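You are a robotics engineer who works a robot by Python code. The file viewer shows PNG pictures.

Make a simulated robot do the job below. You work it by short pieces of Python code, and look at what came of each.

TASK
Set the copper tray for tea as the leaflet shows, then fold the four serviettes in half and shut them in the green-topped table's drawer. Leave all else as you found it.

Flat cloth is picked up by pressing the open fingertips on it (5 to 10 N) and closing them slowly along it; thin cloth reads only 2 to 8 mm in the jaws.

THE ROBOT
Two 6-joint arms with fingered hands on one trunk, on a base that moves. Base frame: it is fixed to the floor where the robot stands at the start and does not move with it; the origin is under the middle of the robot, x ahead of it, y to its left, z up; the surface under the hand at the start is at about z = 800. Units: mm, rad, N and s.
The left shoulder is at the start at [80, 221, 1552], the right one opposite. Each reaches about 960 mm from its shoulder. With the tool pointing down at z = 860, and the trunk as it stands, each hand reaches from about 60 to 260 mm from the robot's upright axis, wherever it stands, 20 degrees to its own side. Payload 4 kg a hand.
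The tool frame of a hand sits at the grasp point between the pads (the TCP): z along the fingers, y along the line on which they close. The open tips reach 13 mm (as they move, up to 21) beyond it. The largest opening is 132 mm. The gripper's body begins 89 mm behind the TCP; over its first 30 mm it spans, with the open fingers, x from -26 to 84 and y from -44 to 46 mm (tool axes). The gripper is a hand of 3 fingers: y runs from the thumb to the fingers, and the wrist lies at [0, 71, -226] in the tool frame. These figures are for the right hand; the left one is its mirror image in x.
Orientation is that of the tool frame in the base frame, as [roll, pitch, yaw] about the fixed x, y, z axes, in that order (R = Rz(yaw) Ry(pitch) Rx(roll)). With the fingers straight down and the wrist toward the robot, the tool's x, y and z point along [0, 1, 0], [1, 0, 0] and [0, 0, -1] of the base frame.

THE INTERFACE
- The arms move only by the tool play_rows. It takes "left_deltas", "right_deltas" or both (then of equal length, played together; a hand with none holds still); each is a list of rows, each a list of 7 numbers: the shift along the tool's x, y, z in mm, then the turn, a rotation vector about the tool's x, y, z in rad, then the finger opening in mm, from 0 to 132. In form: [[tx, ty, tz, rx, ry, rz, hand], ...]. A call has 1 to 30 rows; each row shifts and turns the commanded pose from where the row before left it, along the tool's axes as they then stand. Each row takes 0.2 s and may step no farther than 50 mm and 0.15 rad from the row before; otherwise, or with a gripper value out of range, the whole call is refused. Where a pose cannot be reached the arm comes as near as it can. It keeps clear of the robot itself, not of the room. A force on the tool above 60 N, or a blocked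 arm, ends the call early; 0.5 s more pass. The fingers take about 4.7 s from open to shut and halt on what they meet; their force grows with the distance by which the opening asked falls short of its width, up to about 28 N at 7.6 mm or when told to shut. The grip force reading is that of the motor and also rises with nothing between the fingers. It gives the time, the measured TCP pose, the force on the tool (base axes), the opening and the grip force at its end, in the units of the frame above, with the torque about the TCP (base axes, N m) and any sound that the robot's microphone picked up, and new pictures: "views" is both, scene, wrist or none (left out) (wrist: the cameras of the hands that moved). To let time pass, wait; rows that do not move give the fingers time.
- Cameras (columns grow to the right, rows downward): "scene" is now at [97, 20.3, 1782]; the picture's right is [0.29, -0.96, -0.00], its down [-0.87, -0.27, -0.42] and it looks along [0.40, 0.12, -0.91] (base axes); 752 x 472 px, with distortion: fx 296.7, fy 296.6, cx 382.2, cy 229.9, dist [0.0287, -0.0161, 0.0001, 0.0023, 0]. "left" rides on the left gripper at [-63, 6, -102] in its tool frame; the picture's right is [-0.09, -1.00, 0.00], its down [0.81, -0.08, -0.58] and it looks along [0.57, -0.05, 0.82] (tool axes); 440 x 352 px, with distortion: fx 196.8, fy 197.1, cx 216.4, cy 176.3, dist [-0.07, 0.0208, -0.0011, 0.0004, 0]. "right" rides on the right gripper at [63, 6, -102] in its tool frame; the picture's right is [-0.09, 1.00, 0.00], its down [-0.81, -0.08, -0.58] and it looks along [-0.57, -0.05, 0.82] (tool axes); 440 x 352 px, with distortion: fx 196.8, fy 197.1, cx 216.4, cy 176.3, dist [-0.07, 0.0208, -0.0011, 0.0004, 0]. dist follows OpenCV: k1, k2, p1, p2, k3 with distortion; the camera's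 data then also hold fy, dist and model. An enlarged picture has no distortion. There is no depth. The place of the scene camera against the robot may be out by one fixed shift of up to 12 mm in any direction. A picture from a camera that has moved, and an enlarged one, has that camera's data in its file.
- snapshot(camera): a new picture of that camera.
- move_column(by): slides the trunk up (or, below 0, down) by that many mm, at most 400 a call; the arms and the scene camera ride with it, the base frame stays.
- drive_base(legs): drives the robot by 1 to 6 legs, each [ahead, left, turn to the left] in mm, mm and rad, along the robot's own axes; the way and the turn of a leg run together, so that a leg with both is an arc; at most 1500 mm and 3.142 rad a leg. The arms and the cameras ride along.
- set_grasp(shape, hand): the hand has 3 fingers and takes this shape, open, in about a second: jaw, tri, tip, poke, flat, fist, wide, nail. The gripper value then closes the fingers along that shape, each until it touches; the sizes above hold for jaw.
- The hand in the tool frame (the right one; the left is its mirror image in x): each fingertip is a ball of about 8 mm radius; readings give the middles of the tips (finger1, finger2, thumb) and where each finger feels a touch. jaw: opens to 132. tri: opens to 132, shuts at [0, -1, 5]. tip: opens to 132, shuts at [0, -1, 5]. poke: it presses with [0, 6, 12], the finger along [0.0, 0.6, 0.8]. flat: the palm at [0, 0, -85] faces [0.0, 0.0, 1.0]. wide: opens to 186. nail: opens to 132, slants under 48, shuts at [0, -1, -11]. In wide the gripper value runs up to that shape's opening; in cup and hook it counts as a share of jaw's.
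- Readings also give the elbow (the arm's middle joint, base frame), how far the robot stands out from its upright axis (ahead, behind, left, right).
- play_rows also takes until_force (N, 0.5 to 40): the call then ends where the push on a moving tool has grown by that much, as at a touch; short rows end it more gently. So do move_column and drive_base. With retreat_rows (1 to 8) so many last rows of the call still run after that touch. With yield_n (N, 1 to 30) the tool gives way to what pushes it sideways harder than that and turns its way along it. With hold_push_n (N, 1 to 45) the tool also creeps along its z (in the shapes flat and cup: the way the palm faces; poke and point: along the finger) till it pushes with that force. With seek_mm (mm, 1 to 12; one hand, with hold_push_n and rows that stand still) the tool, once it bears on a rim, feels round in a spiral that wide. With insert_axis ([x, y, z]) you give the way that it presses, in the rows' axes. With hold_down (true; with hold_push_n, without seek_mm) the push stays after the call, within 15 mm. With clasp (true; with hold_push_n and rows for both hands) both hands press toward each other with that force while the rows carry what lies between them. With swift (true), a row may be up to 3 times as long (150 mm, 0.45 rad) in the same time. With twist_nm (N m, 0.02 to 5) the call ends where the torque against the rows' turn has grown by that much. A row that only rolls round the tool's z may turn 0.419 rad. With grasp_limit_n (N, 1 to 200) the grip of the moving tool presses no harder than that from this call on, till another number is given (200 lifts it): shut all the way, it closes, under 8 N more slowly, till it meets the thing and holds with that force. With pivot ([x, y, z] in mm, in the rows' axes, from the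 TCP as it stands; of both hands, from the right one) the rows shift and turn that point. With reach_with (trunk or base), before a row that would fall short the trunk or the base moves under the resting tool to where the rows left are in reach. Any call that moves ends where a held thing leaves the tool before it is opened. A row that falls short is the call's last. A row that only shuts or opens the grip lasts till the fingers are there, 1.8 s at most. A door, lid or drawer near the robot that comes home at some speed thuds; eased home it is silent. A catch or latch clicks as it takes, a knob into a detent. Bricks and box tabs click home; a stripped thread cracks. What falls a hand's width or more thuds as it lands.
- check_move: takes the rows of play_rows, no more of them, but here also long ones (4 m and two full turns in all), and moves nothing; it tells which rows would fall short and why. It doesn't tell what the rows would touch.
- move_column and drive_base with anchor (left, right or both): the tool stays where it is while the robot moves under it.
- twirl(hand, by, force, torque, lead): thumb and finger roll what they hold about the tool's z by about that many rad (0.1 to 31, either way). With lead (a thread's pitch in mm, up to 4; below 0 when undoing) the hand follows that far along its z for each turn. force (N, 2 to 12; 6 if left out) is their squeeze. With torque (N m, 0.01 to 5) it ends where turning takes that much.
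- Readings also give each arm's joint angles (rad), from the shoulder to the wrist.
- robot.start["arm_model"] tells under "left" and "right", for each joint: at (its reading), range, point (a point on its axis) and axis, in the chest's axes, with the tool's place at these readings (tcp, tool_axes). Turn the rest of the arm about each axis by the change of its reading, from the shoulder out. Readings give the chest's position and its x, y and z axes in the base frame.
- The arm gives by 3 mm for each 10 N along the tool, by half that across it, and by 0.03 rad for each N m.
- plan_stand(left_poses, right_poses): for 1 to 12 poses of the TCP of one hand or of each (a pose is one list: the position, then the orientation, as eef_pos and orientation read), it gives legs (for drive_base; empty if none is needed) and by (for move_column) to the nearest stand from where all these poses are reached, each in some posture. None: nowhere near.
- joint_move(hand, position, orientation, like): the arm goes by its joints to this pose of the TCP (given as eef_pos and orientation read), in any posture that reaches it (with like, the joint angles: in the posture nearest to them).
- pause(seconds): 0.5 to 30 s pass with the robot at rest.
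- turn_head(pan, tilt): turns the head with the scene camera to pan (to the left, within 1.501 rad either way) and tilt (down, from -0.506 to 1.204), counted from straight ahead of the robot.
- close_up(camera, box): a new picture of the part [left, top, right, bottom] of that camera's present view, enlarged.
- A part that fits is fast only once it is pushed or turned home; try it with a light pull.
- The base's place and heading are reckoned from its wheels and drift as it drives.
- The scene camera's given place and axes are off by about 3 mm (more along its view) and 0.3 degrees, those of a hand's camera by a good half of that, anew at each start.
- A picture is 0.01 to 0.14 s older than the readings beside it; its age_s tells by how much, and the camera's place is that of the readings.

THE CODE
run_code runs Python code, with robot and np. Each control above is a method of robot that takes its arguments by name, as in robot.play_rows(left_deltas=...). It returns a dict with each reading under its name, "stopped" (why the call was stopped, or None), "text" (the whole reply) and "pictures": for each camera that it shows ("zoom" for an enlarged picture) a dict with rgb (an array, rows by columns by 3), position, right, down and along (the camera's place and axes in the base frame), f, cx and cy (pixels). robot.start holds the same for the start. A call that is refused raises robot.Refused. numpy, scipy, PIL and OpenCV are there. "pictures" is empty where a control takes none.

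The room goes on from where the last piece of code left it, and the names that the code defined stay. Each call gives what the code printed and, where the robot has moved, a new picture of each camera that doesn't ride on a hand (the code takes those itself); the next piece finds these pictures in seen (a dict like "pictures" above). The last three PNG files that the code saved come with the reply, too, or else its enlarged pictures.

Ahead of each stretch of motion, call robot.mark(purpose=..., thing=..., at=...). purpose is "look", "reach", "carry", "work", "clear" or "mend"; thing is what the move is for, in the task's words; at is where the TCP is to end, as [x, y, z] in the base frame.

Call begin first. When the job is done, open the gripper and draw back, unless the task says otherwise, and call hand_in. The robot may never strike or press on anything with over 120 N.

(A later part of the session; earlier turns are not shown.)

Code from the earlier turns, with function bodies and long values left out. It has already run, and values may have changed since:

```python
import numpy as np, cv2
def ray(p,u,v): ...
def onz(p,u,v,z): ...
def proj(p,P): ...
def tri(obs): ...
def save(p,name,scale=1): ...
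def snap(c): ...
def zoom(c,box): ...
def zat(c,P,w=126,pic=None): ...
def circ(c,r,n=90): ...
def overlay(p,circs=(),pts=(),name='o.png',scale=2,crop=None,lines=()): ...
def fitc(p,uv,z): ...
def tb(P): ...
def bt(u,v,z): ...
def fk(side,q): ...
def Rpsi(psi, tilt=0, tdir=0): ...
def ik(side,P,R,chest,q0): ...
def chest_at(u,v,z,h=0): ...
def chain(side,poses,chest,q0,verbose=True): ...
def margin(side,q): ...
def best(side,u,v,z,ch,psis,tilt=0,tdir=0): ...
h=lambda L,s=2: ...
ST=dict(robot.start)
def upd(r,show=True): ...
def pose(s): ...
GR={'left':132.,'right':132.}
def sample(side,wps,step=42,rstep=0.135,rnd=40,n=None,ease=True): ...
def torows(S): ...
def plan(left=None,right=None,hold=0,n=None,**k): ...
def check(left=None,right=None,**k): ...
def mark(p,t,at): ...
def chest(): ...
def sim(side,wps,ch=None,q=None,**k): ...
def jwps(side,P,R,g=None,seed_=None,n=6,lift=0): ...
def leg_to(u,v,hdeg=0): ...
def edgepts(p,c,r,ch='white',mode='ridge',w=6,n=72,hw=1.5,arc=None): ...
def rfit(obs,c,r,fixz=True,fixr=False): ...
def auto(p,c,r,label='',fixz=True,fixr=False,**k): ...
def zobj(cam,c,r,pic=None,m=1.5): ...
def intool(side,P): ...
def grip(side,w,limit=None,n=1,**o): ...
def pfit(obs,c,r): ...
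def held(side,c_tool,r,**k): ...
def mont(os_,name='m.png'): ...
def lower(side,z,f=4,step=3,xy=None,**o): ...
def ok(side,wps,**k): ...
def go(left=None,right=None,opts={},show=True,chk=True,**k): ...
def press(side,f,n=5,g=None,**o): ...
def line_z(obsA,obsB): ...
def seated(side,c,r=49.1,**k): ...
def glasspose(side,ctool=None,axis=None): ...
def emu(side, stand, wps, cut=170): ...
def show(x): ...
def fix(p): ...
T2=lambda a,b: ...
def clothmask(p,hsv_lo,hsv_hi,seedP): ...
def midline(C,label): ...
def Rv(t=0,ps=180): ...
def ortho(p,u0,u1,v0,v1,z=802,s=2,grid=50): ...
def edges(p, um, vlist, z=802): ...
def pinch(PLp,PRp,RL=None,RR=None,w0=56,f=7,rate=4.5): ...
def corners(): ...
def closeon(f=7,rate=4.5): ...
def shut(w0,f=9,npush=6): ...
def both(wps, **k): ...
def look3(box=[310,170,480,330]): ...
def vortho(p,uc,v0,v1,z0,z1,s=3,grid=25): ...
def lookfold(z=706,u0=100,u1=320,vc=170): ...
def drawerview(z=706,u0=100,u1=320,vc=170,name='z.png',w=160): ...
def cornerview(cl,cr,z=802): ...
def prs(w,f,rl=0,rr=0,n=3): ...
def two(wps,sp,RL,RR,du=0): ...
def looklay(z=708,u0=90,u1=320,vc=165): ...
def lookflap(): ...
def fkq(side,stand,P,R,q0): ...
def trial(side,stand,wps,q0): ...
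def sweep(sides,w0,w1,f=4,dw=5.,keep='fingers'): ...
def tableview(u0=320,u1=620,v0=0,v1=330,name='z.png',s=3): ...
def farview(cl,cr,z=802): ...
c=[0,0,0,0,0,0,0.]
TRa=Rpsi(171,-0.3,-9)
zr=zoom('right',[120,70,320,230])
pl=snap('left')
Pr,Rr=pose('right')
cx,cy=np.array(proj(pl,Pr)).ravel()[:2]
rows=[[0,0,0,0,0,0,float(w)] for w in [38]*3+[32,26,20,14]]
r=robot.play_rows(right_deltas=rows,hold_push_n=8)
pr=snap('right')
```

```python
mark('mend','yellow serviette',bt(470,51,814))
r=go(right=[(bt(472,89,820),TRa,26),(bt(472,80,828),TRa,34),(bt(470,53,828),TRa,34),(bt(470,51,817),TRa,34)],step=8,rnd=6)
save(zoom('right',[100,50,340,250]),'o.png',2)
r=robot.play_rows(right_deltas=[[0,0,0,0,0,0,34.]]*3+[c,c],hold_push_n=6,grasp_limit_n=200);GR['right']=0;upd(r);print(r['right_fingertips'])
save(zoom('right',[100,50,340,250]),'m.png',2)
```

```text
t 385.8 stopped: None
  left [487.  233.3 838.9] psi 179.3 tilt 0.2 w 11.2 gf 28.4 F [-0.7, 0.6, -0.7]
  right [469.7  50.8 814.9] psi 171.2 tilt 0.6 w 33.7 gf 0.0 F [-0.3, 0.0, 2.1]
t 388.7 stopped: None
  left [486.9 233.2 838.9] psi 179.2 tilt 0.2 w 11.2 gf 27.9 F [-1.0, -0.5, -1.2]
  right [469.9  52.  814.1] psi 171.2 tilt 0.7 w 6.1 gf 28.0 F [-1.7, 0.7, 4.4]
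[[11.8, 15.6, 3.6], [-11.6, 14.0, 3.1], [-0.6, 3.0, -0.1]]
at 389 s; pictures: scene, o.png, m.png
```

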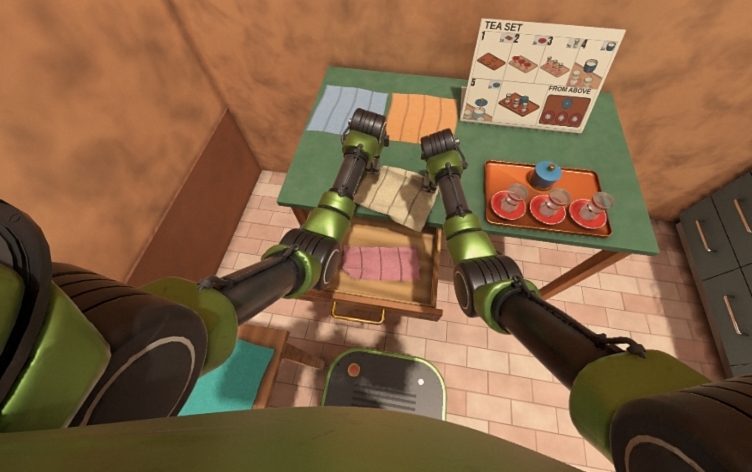

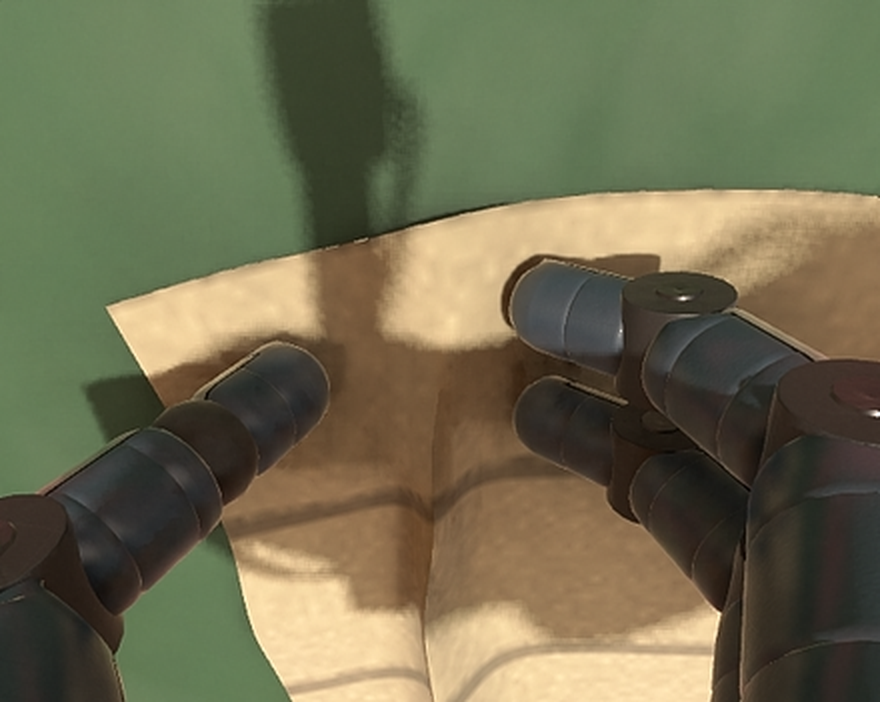

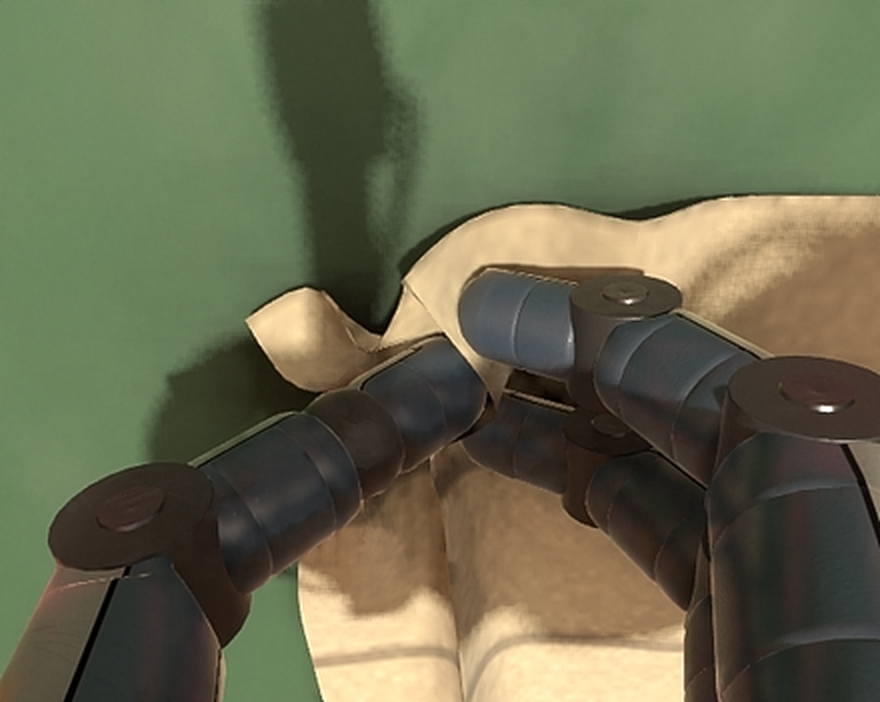

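```python
TL2=Rpsi(-178,0)
Lw=[(bt(470,238,900),Rpsi(-179,0)),(bt(420,255,1030),TL2),(bt(300,266,1030),TL2),(bt(272,268,965),TL2)]
Rw=[(bt(462,56,890),Rpsi(174,0)),(bt(424,72,1035),Rv(0)),(bt(306,83,1035),Rv(0)),(bt(279,85,970),Rv(0))]
sim('left',Lw);sim('right',Rw)
mark('carry','yellow serviette',bt(275,176,968))
r=go(Lw,Rw,step=22,rnd=35)
print(r['left_fingertips'],r['right_fingertips'])
look3([325,185,455,290])
zl=zoom('left',[160,50,280,190]);zr=zoom('right',[160,50,280,190]);save(np.hstack([zl['rgb'],zr['rgb']]),'o.png',2)
```

```text
left worst err 2.8 min margin 0.00 [-0.18  0.1   2.24 -0.14 -1.65 -2.99] elbow [-67. 314. 981.] wrist [ 201.  265. 1191.]
right worst err 0.0 min margin 0.14 [-0.52  0.23  2.08 -0.33 -1.67 -2.76] elbow [-34. -53. 994.] wrist [ 208.   85. 1196.]
t 393.4 stopped: None
  left [272.  267.1 964.7] psi -177.6 tilt 0.2 w 11.2 gf 28.3 F [-0.4, 0.8, -0.3]
  right [278.6  85.  967.7] psi 179.8 tilt 0.1 w 5.8 gf 27.7 F [0.2, 0.0, 0.3]
[[-12.6, 10.4, 3.4], [12.6, 6.8, 3.6], [0.1, -7.7, 0.2]] [[12.3, 14.3, 3.8], [-11.6, 14.0, 3.1], [-0.6, 3.0, -0.1]]
at 395 s; pictures: scene, m.png, z.png, o.png
```

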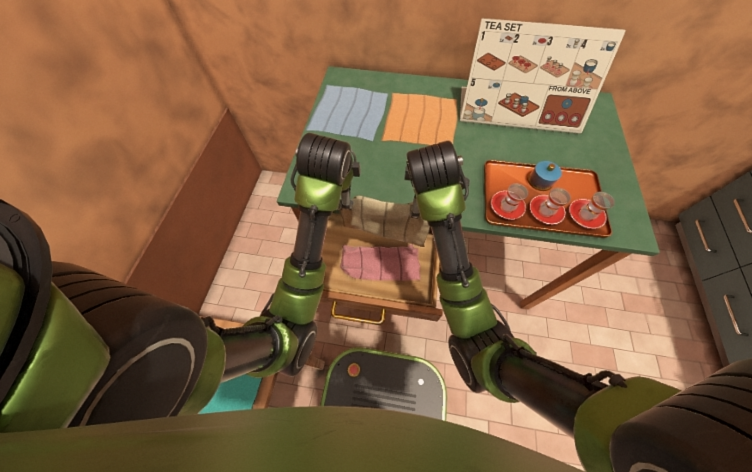

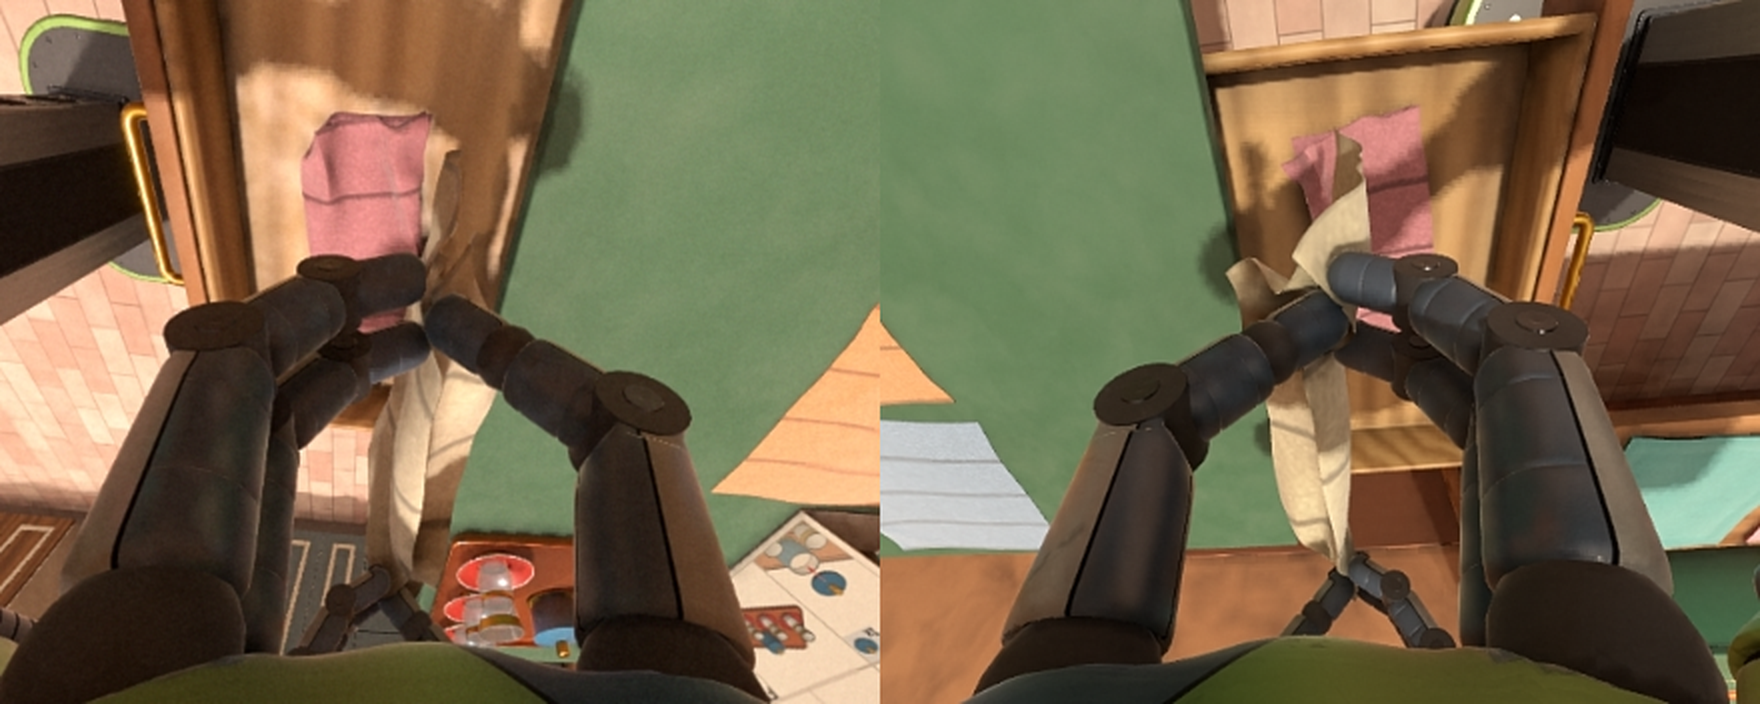

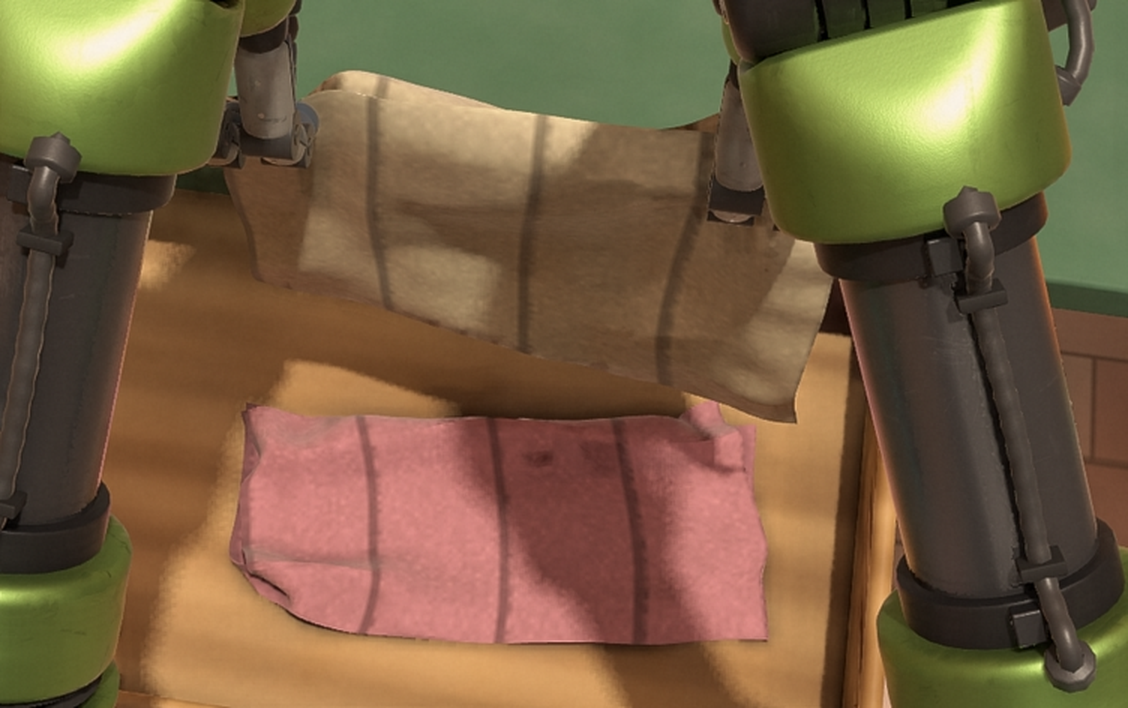

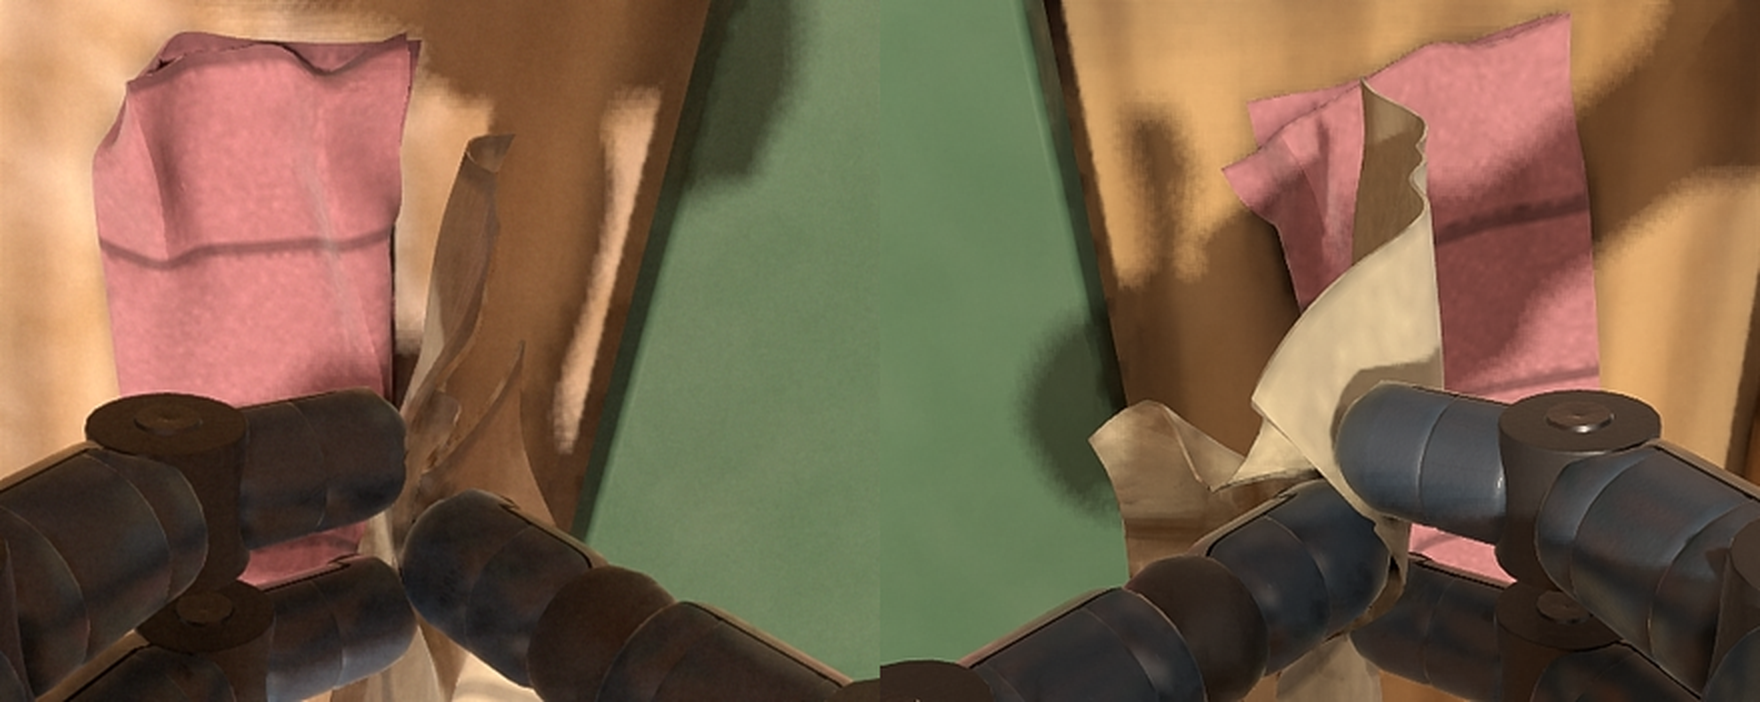

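```python
zs=fix(zoom('scene',[325,185,455,290]))
for nm,o in (('R',[(zr,(1365-880)/2,82/2),(zs,796/1.5,422/1.5)]),('L',[(zl,513/2,135/2),(zs,260/1.5,280/1.5)]),('L2',[(zl,470/2,142/2),(zs,260/1.5,280/1.5)])):
    X,e=tri(o);print(nm,tb(X),e)
save(np.hstack([zoom('left',[200,60,260,120])['rgb'],zoom('right',[200,55,260,115])['rgb']]),'m.png',2)
save(zoom('scene',[340,195,385,232]),'z.png',1.5)
save(np.hstack([zoom('left',[160,170,280,310])['rgb'],zoom('right',[160,170,280,310])['rgb']]),'o.png',2)
```

```text
R [258.   51.3 775.4] [0.5, 0.5]
L [289.5 298.1 786.3] [2.1, 2.1]
L2 [278.8 295.7 803.9] [0.0, 0.0]
at 395 s; pictures: m.png, z.png, o.png
```

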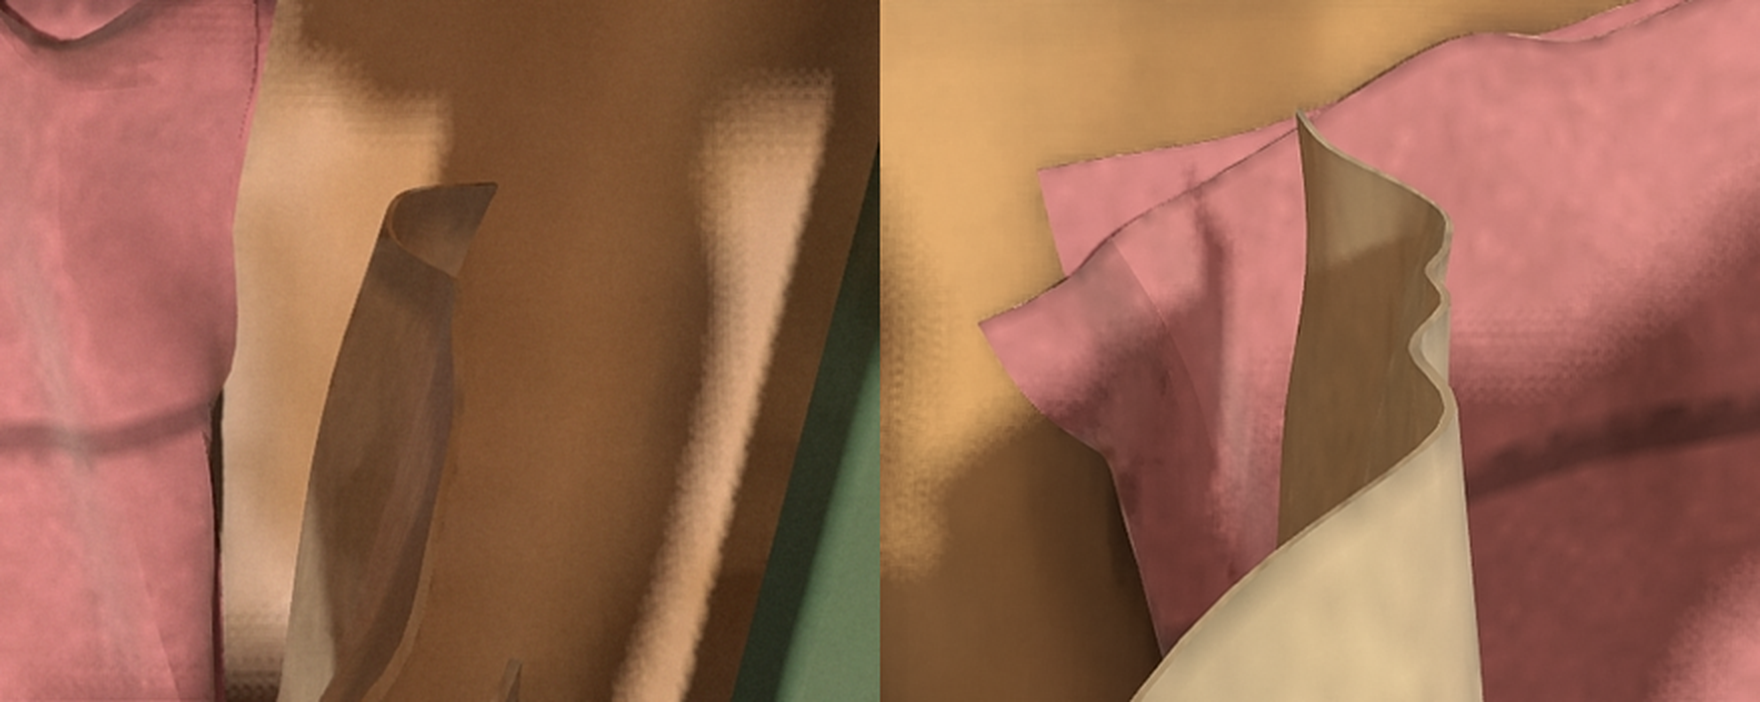

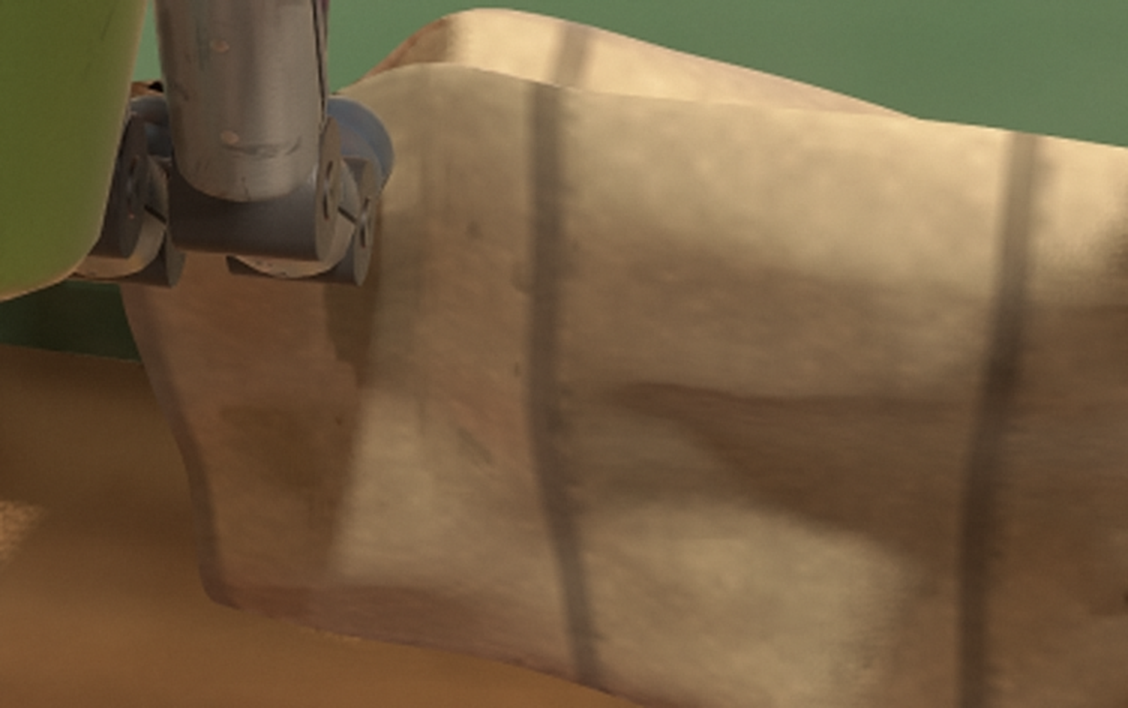

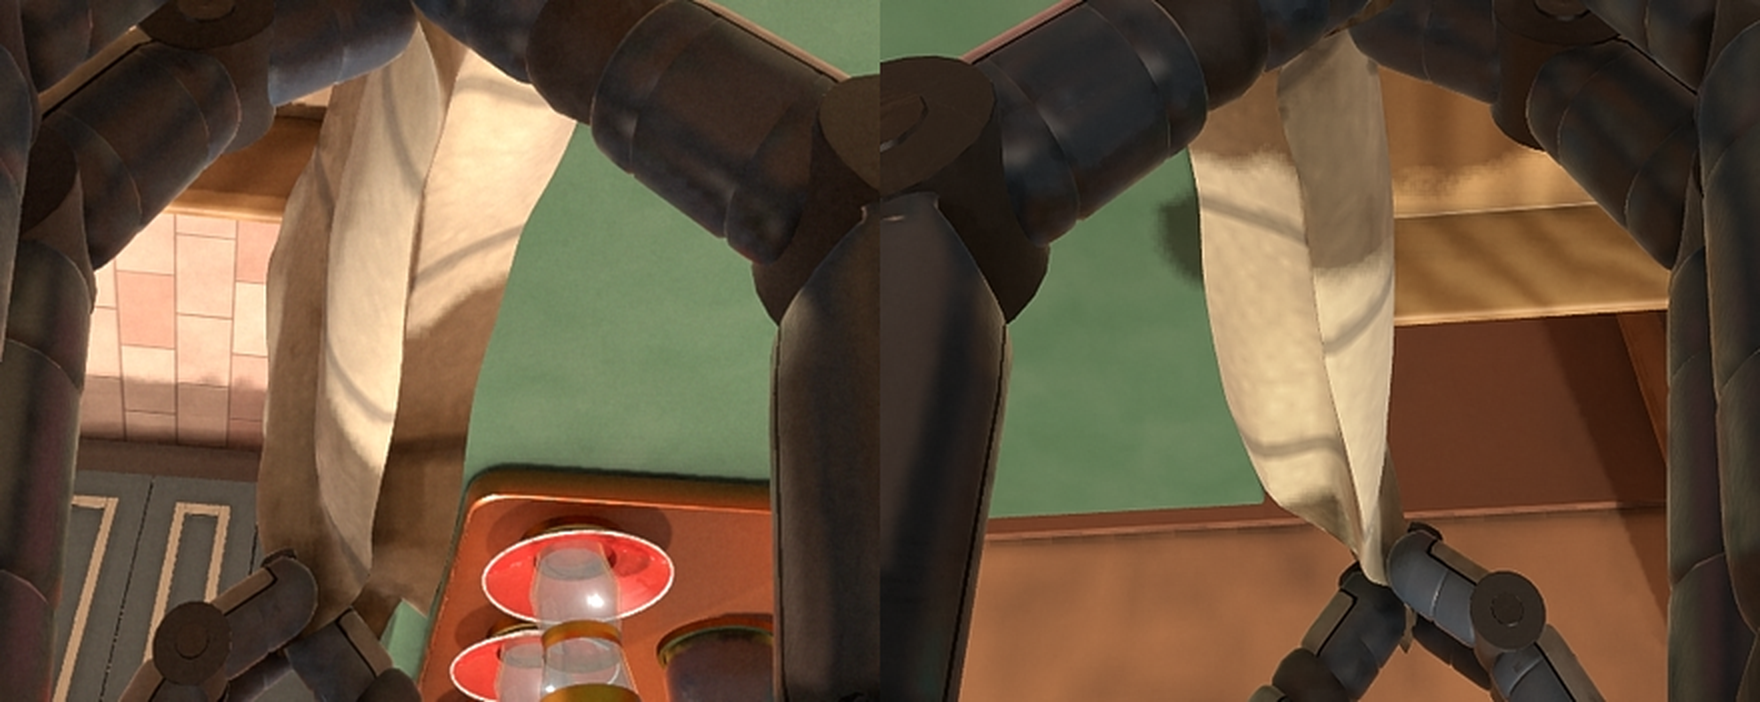

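```python
Lw=[(bt(288,274,915),TL2),(bt(276,275,884),TL2),(bt(200,275,818),Rpsi(-178,-3,0)),(bt(143,275,769),Rpsi(-178,-5,0))]
Rw=[(bt(299,92,930),Rv(0)),(bt(288,93,900),Rv(0)),(bt(210,93,833),Rv(-3)),(bt(152,93,782),Rv(-5))]
sim('left',Lw);sim('right',Rw)
mark('work','yellow serviette',bt(148,184,775))
r=go(Lw,Rw,step=15,rnd=15)
looklay(710,100,330,180)
```

```text
left worst err 0.0 min margin 0.02 [-0.23 -0.39  2.1  -0.17 -1.13 -2.85] elbow [-243.  352.  989.] wrist [  92.  272. 1000.]
right worst err 0.0 min margin 0.26 [-0.71 -0.16  1.96 -0.39 -1.32 -2.43] elbow [-158. -129.  974.] wrist [ 101.   93. 1013.]
t 399.3 stopped: None
  left [143.  275.7 768.2] psi -178.1 tilt 4.7 w 11.2 gf 28.0 F [-0.4, 0.0, 0.0]
  right [152.5  92.2 781.4] psi 179.9 tilt 4.8 w 5.8 gf 28.0 F [-0.2, -0.1, 0.2]
at 399 s; pictures: scene, m.png, o.png, z.png
```

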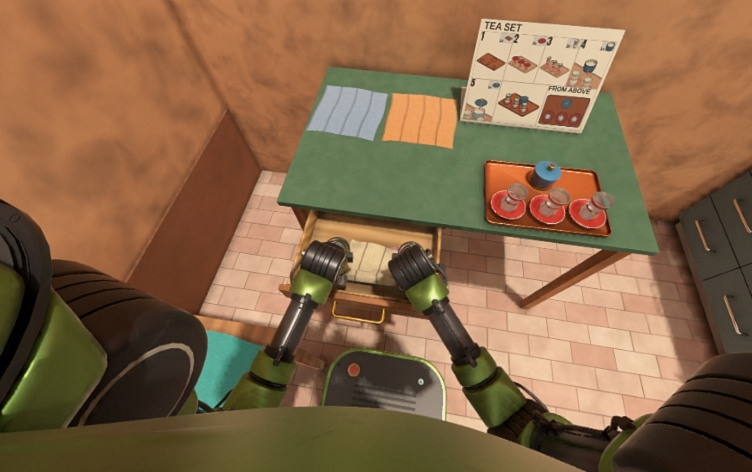

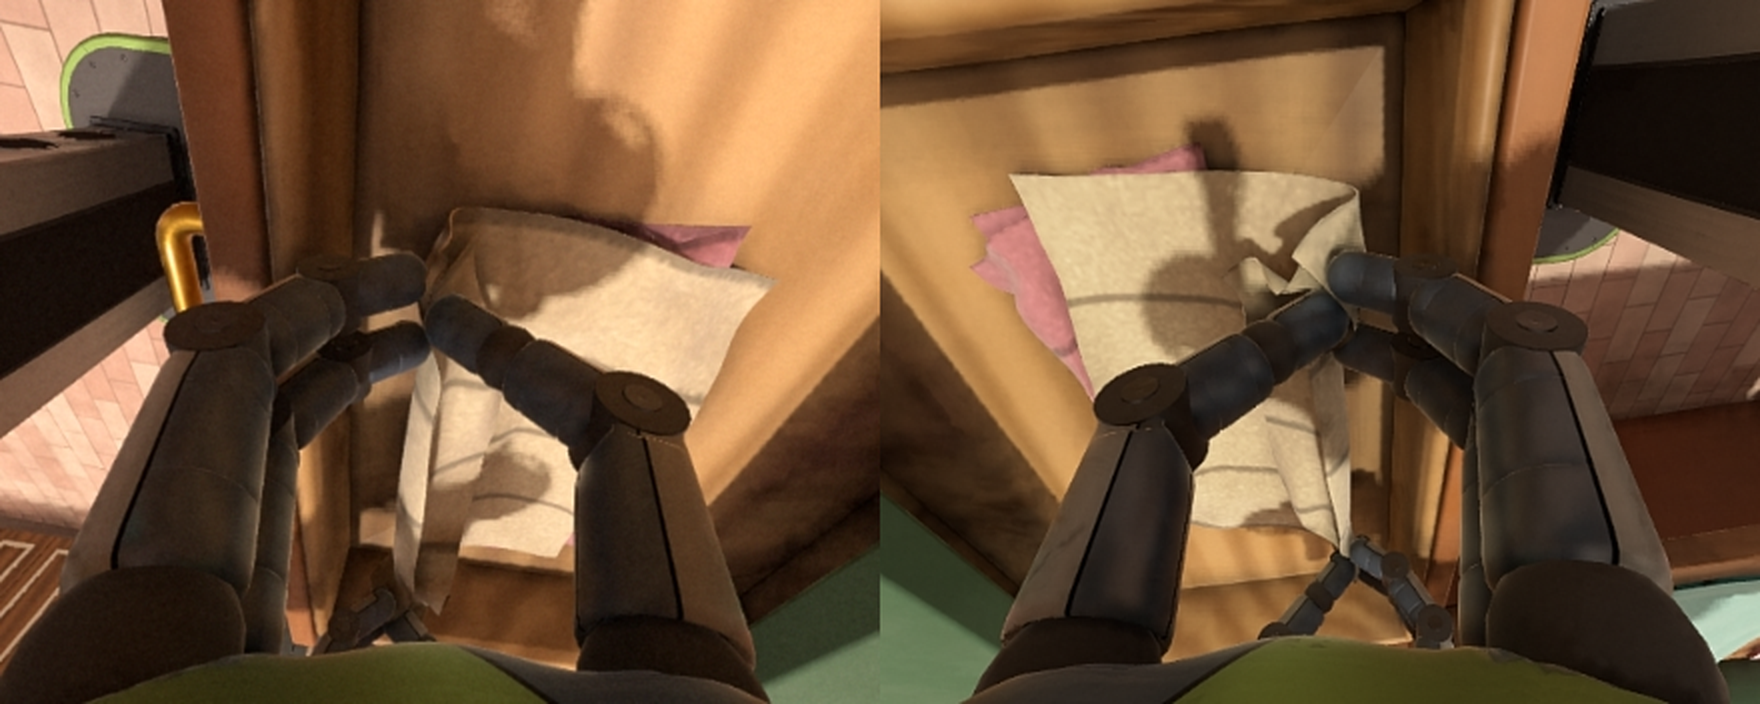

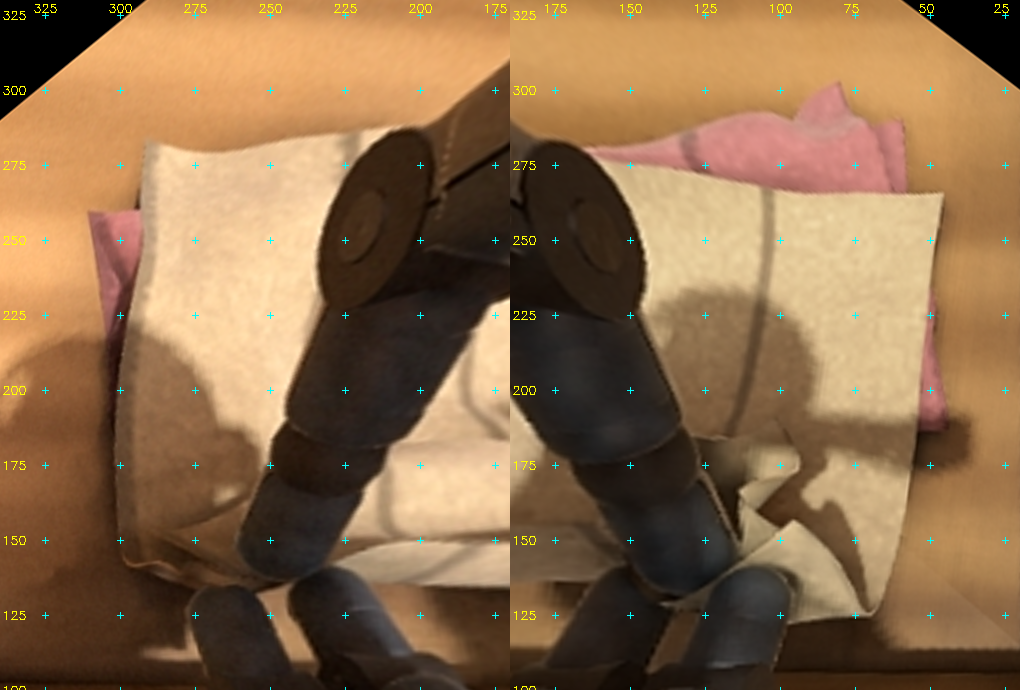

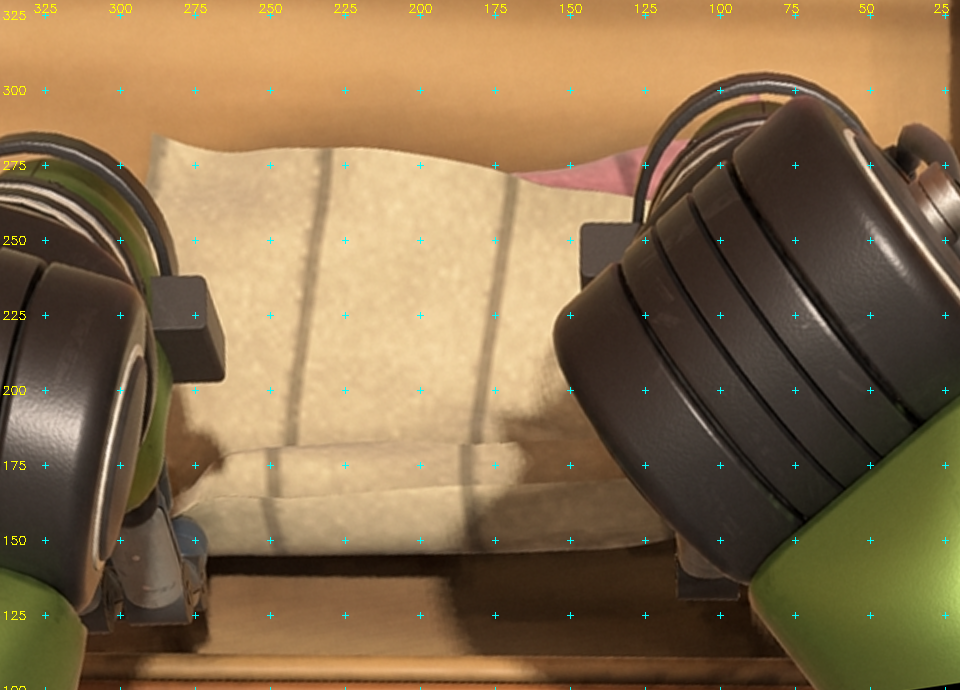

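```python
Lw=[(bt(160,273,767),Rpsi(-178,3,0)),(bt(200,268,761),Rpsi(-178,13,0)),(bt(241,262,757),Rpsi(-178,18,0)),(bt(244,262,745),Rpsi(-178,17,0)),(bt(240,262,735),Rpsi(-178,14,0))]
Rw=[(bt(166,90,779),Rv(3)),(bt(202,85,770),Rv(13)),(bt(235,79,761),Rv(18)),(bt(238,79,748),Rv(17)),(bt(234,79,736),Rv(14))]
sim('left',Lw);sim('right',Rw)
mark('work','yellow serviette',bt(237,170,735))
r=go(Lw,Rw,step=12,rnd=10,rstep=0.09)
lookfold(716,100,330,175)
```

```text
left worst err 0.0 min margin 0.18 [-0.25 -0.3   1.85 -0.38 -0.66 -2.66] elbow [-213.  346.  981.] wrist [117. 259. 937.]
right worst err 0.0 min margin 0.61 [-0.66 -0.16  1.74 -0.69 -0.88 -2.23] elbow [-161. -129.  974.] wrist [111.  79. 938.]
t 402.4 stopped: None
  left [239.6 261.6 734.6] psi -178.0 tilt 13.8 w 9.9 gf 28.5 F [-0.4, -0.1, 0.0]
  right [234.3  79.  736.1] psi -179.8 tilt 13.9 w 5.8 gf 28.3 F [0.9, 0.3, 0.2]
at 402 s; pictures: scene, m.png, o.png, z.png
```

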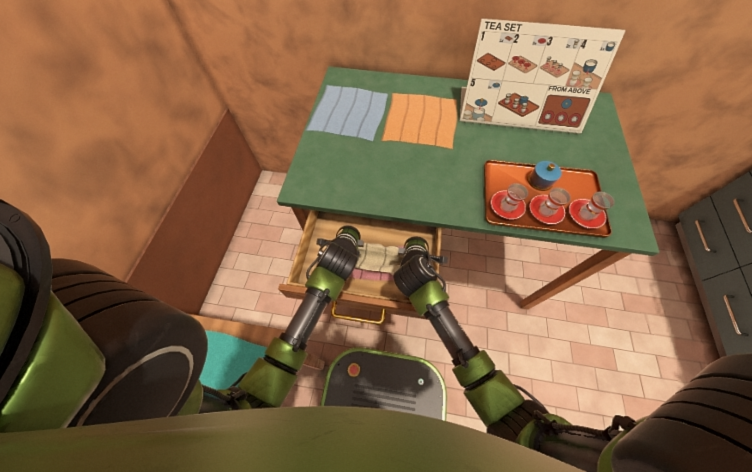

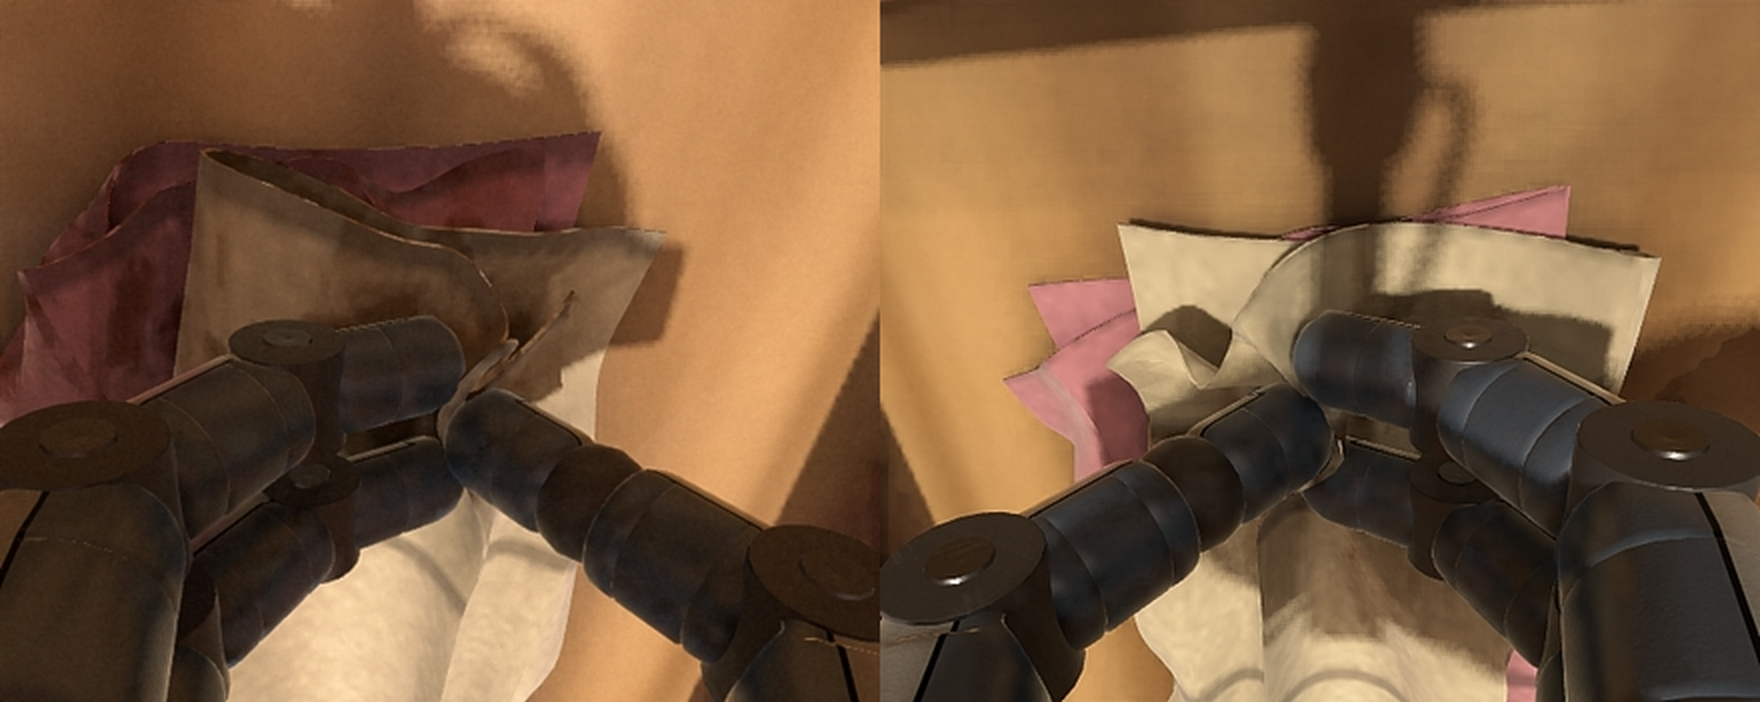

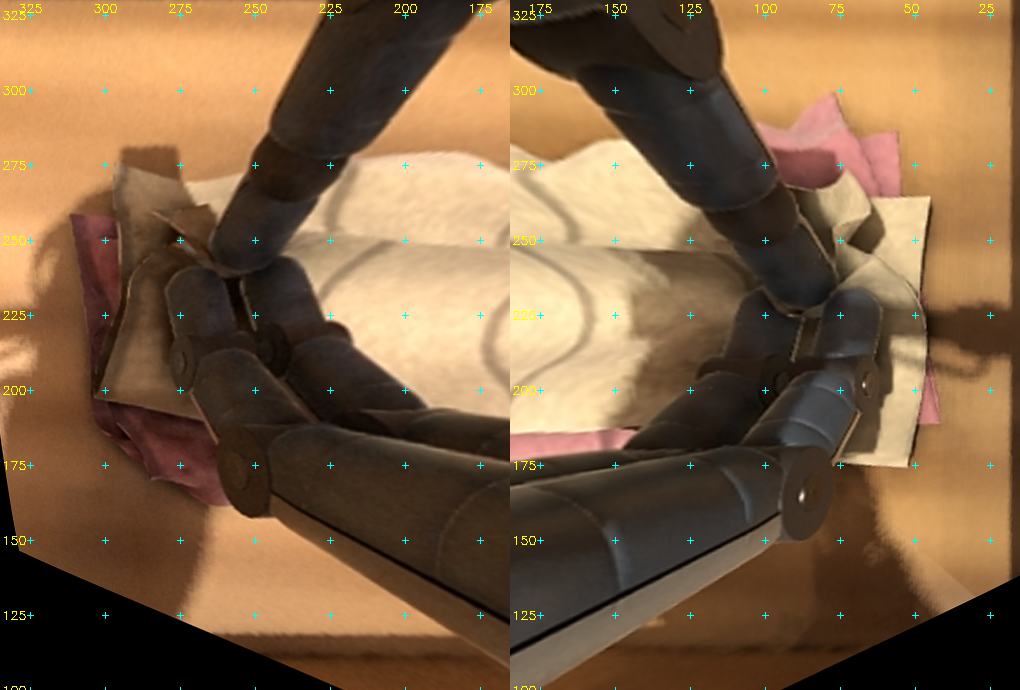

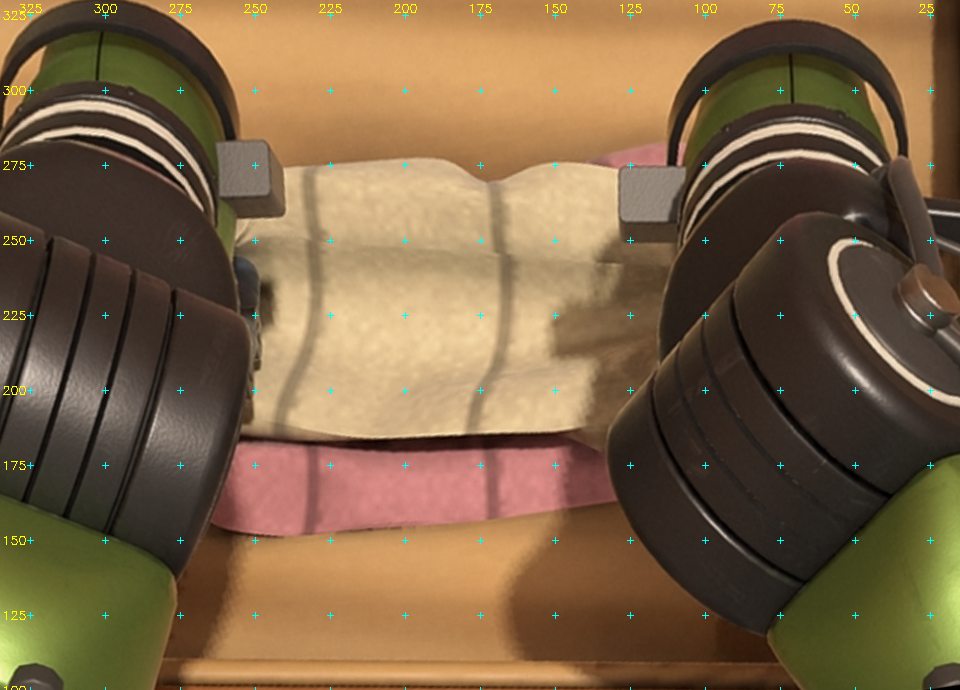

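```python
mark('clear','yellow serviette',bt(240,170,740))
r=go([(bt(243,262,736),Rpsi(-178,4,0),36)],[(bt(236,79,736),Rv(4),36)],step=6,rstep=0.035,hold=1)
lookfold(716,100,330,175)
```

```text
t 404.2 stopped: None
  left [243.2 262.6 736.2] psi -177.6 tilt 3.9 w 34.7 gf 0.1 F [-0.4, 0.6, -0.1]
  right [235.4  78.9 735.7] psi 179.9 tilt 4.1 w 36.0 gf 0.1 F [-0.2, -0.4, -0.5]
at 404 s; pictures: scene, m.png, o.png, z.png
```

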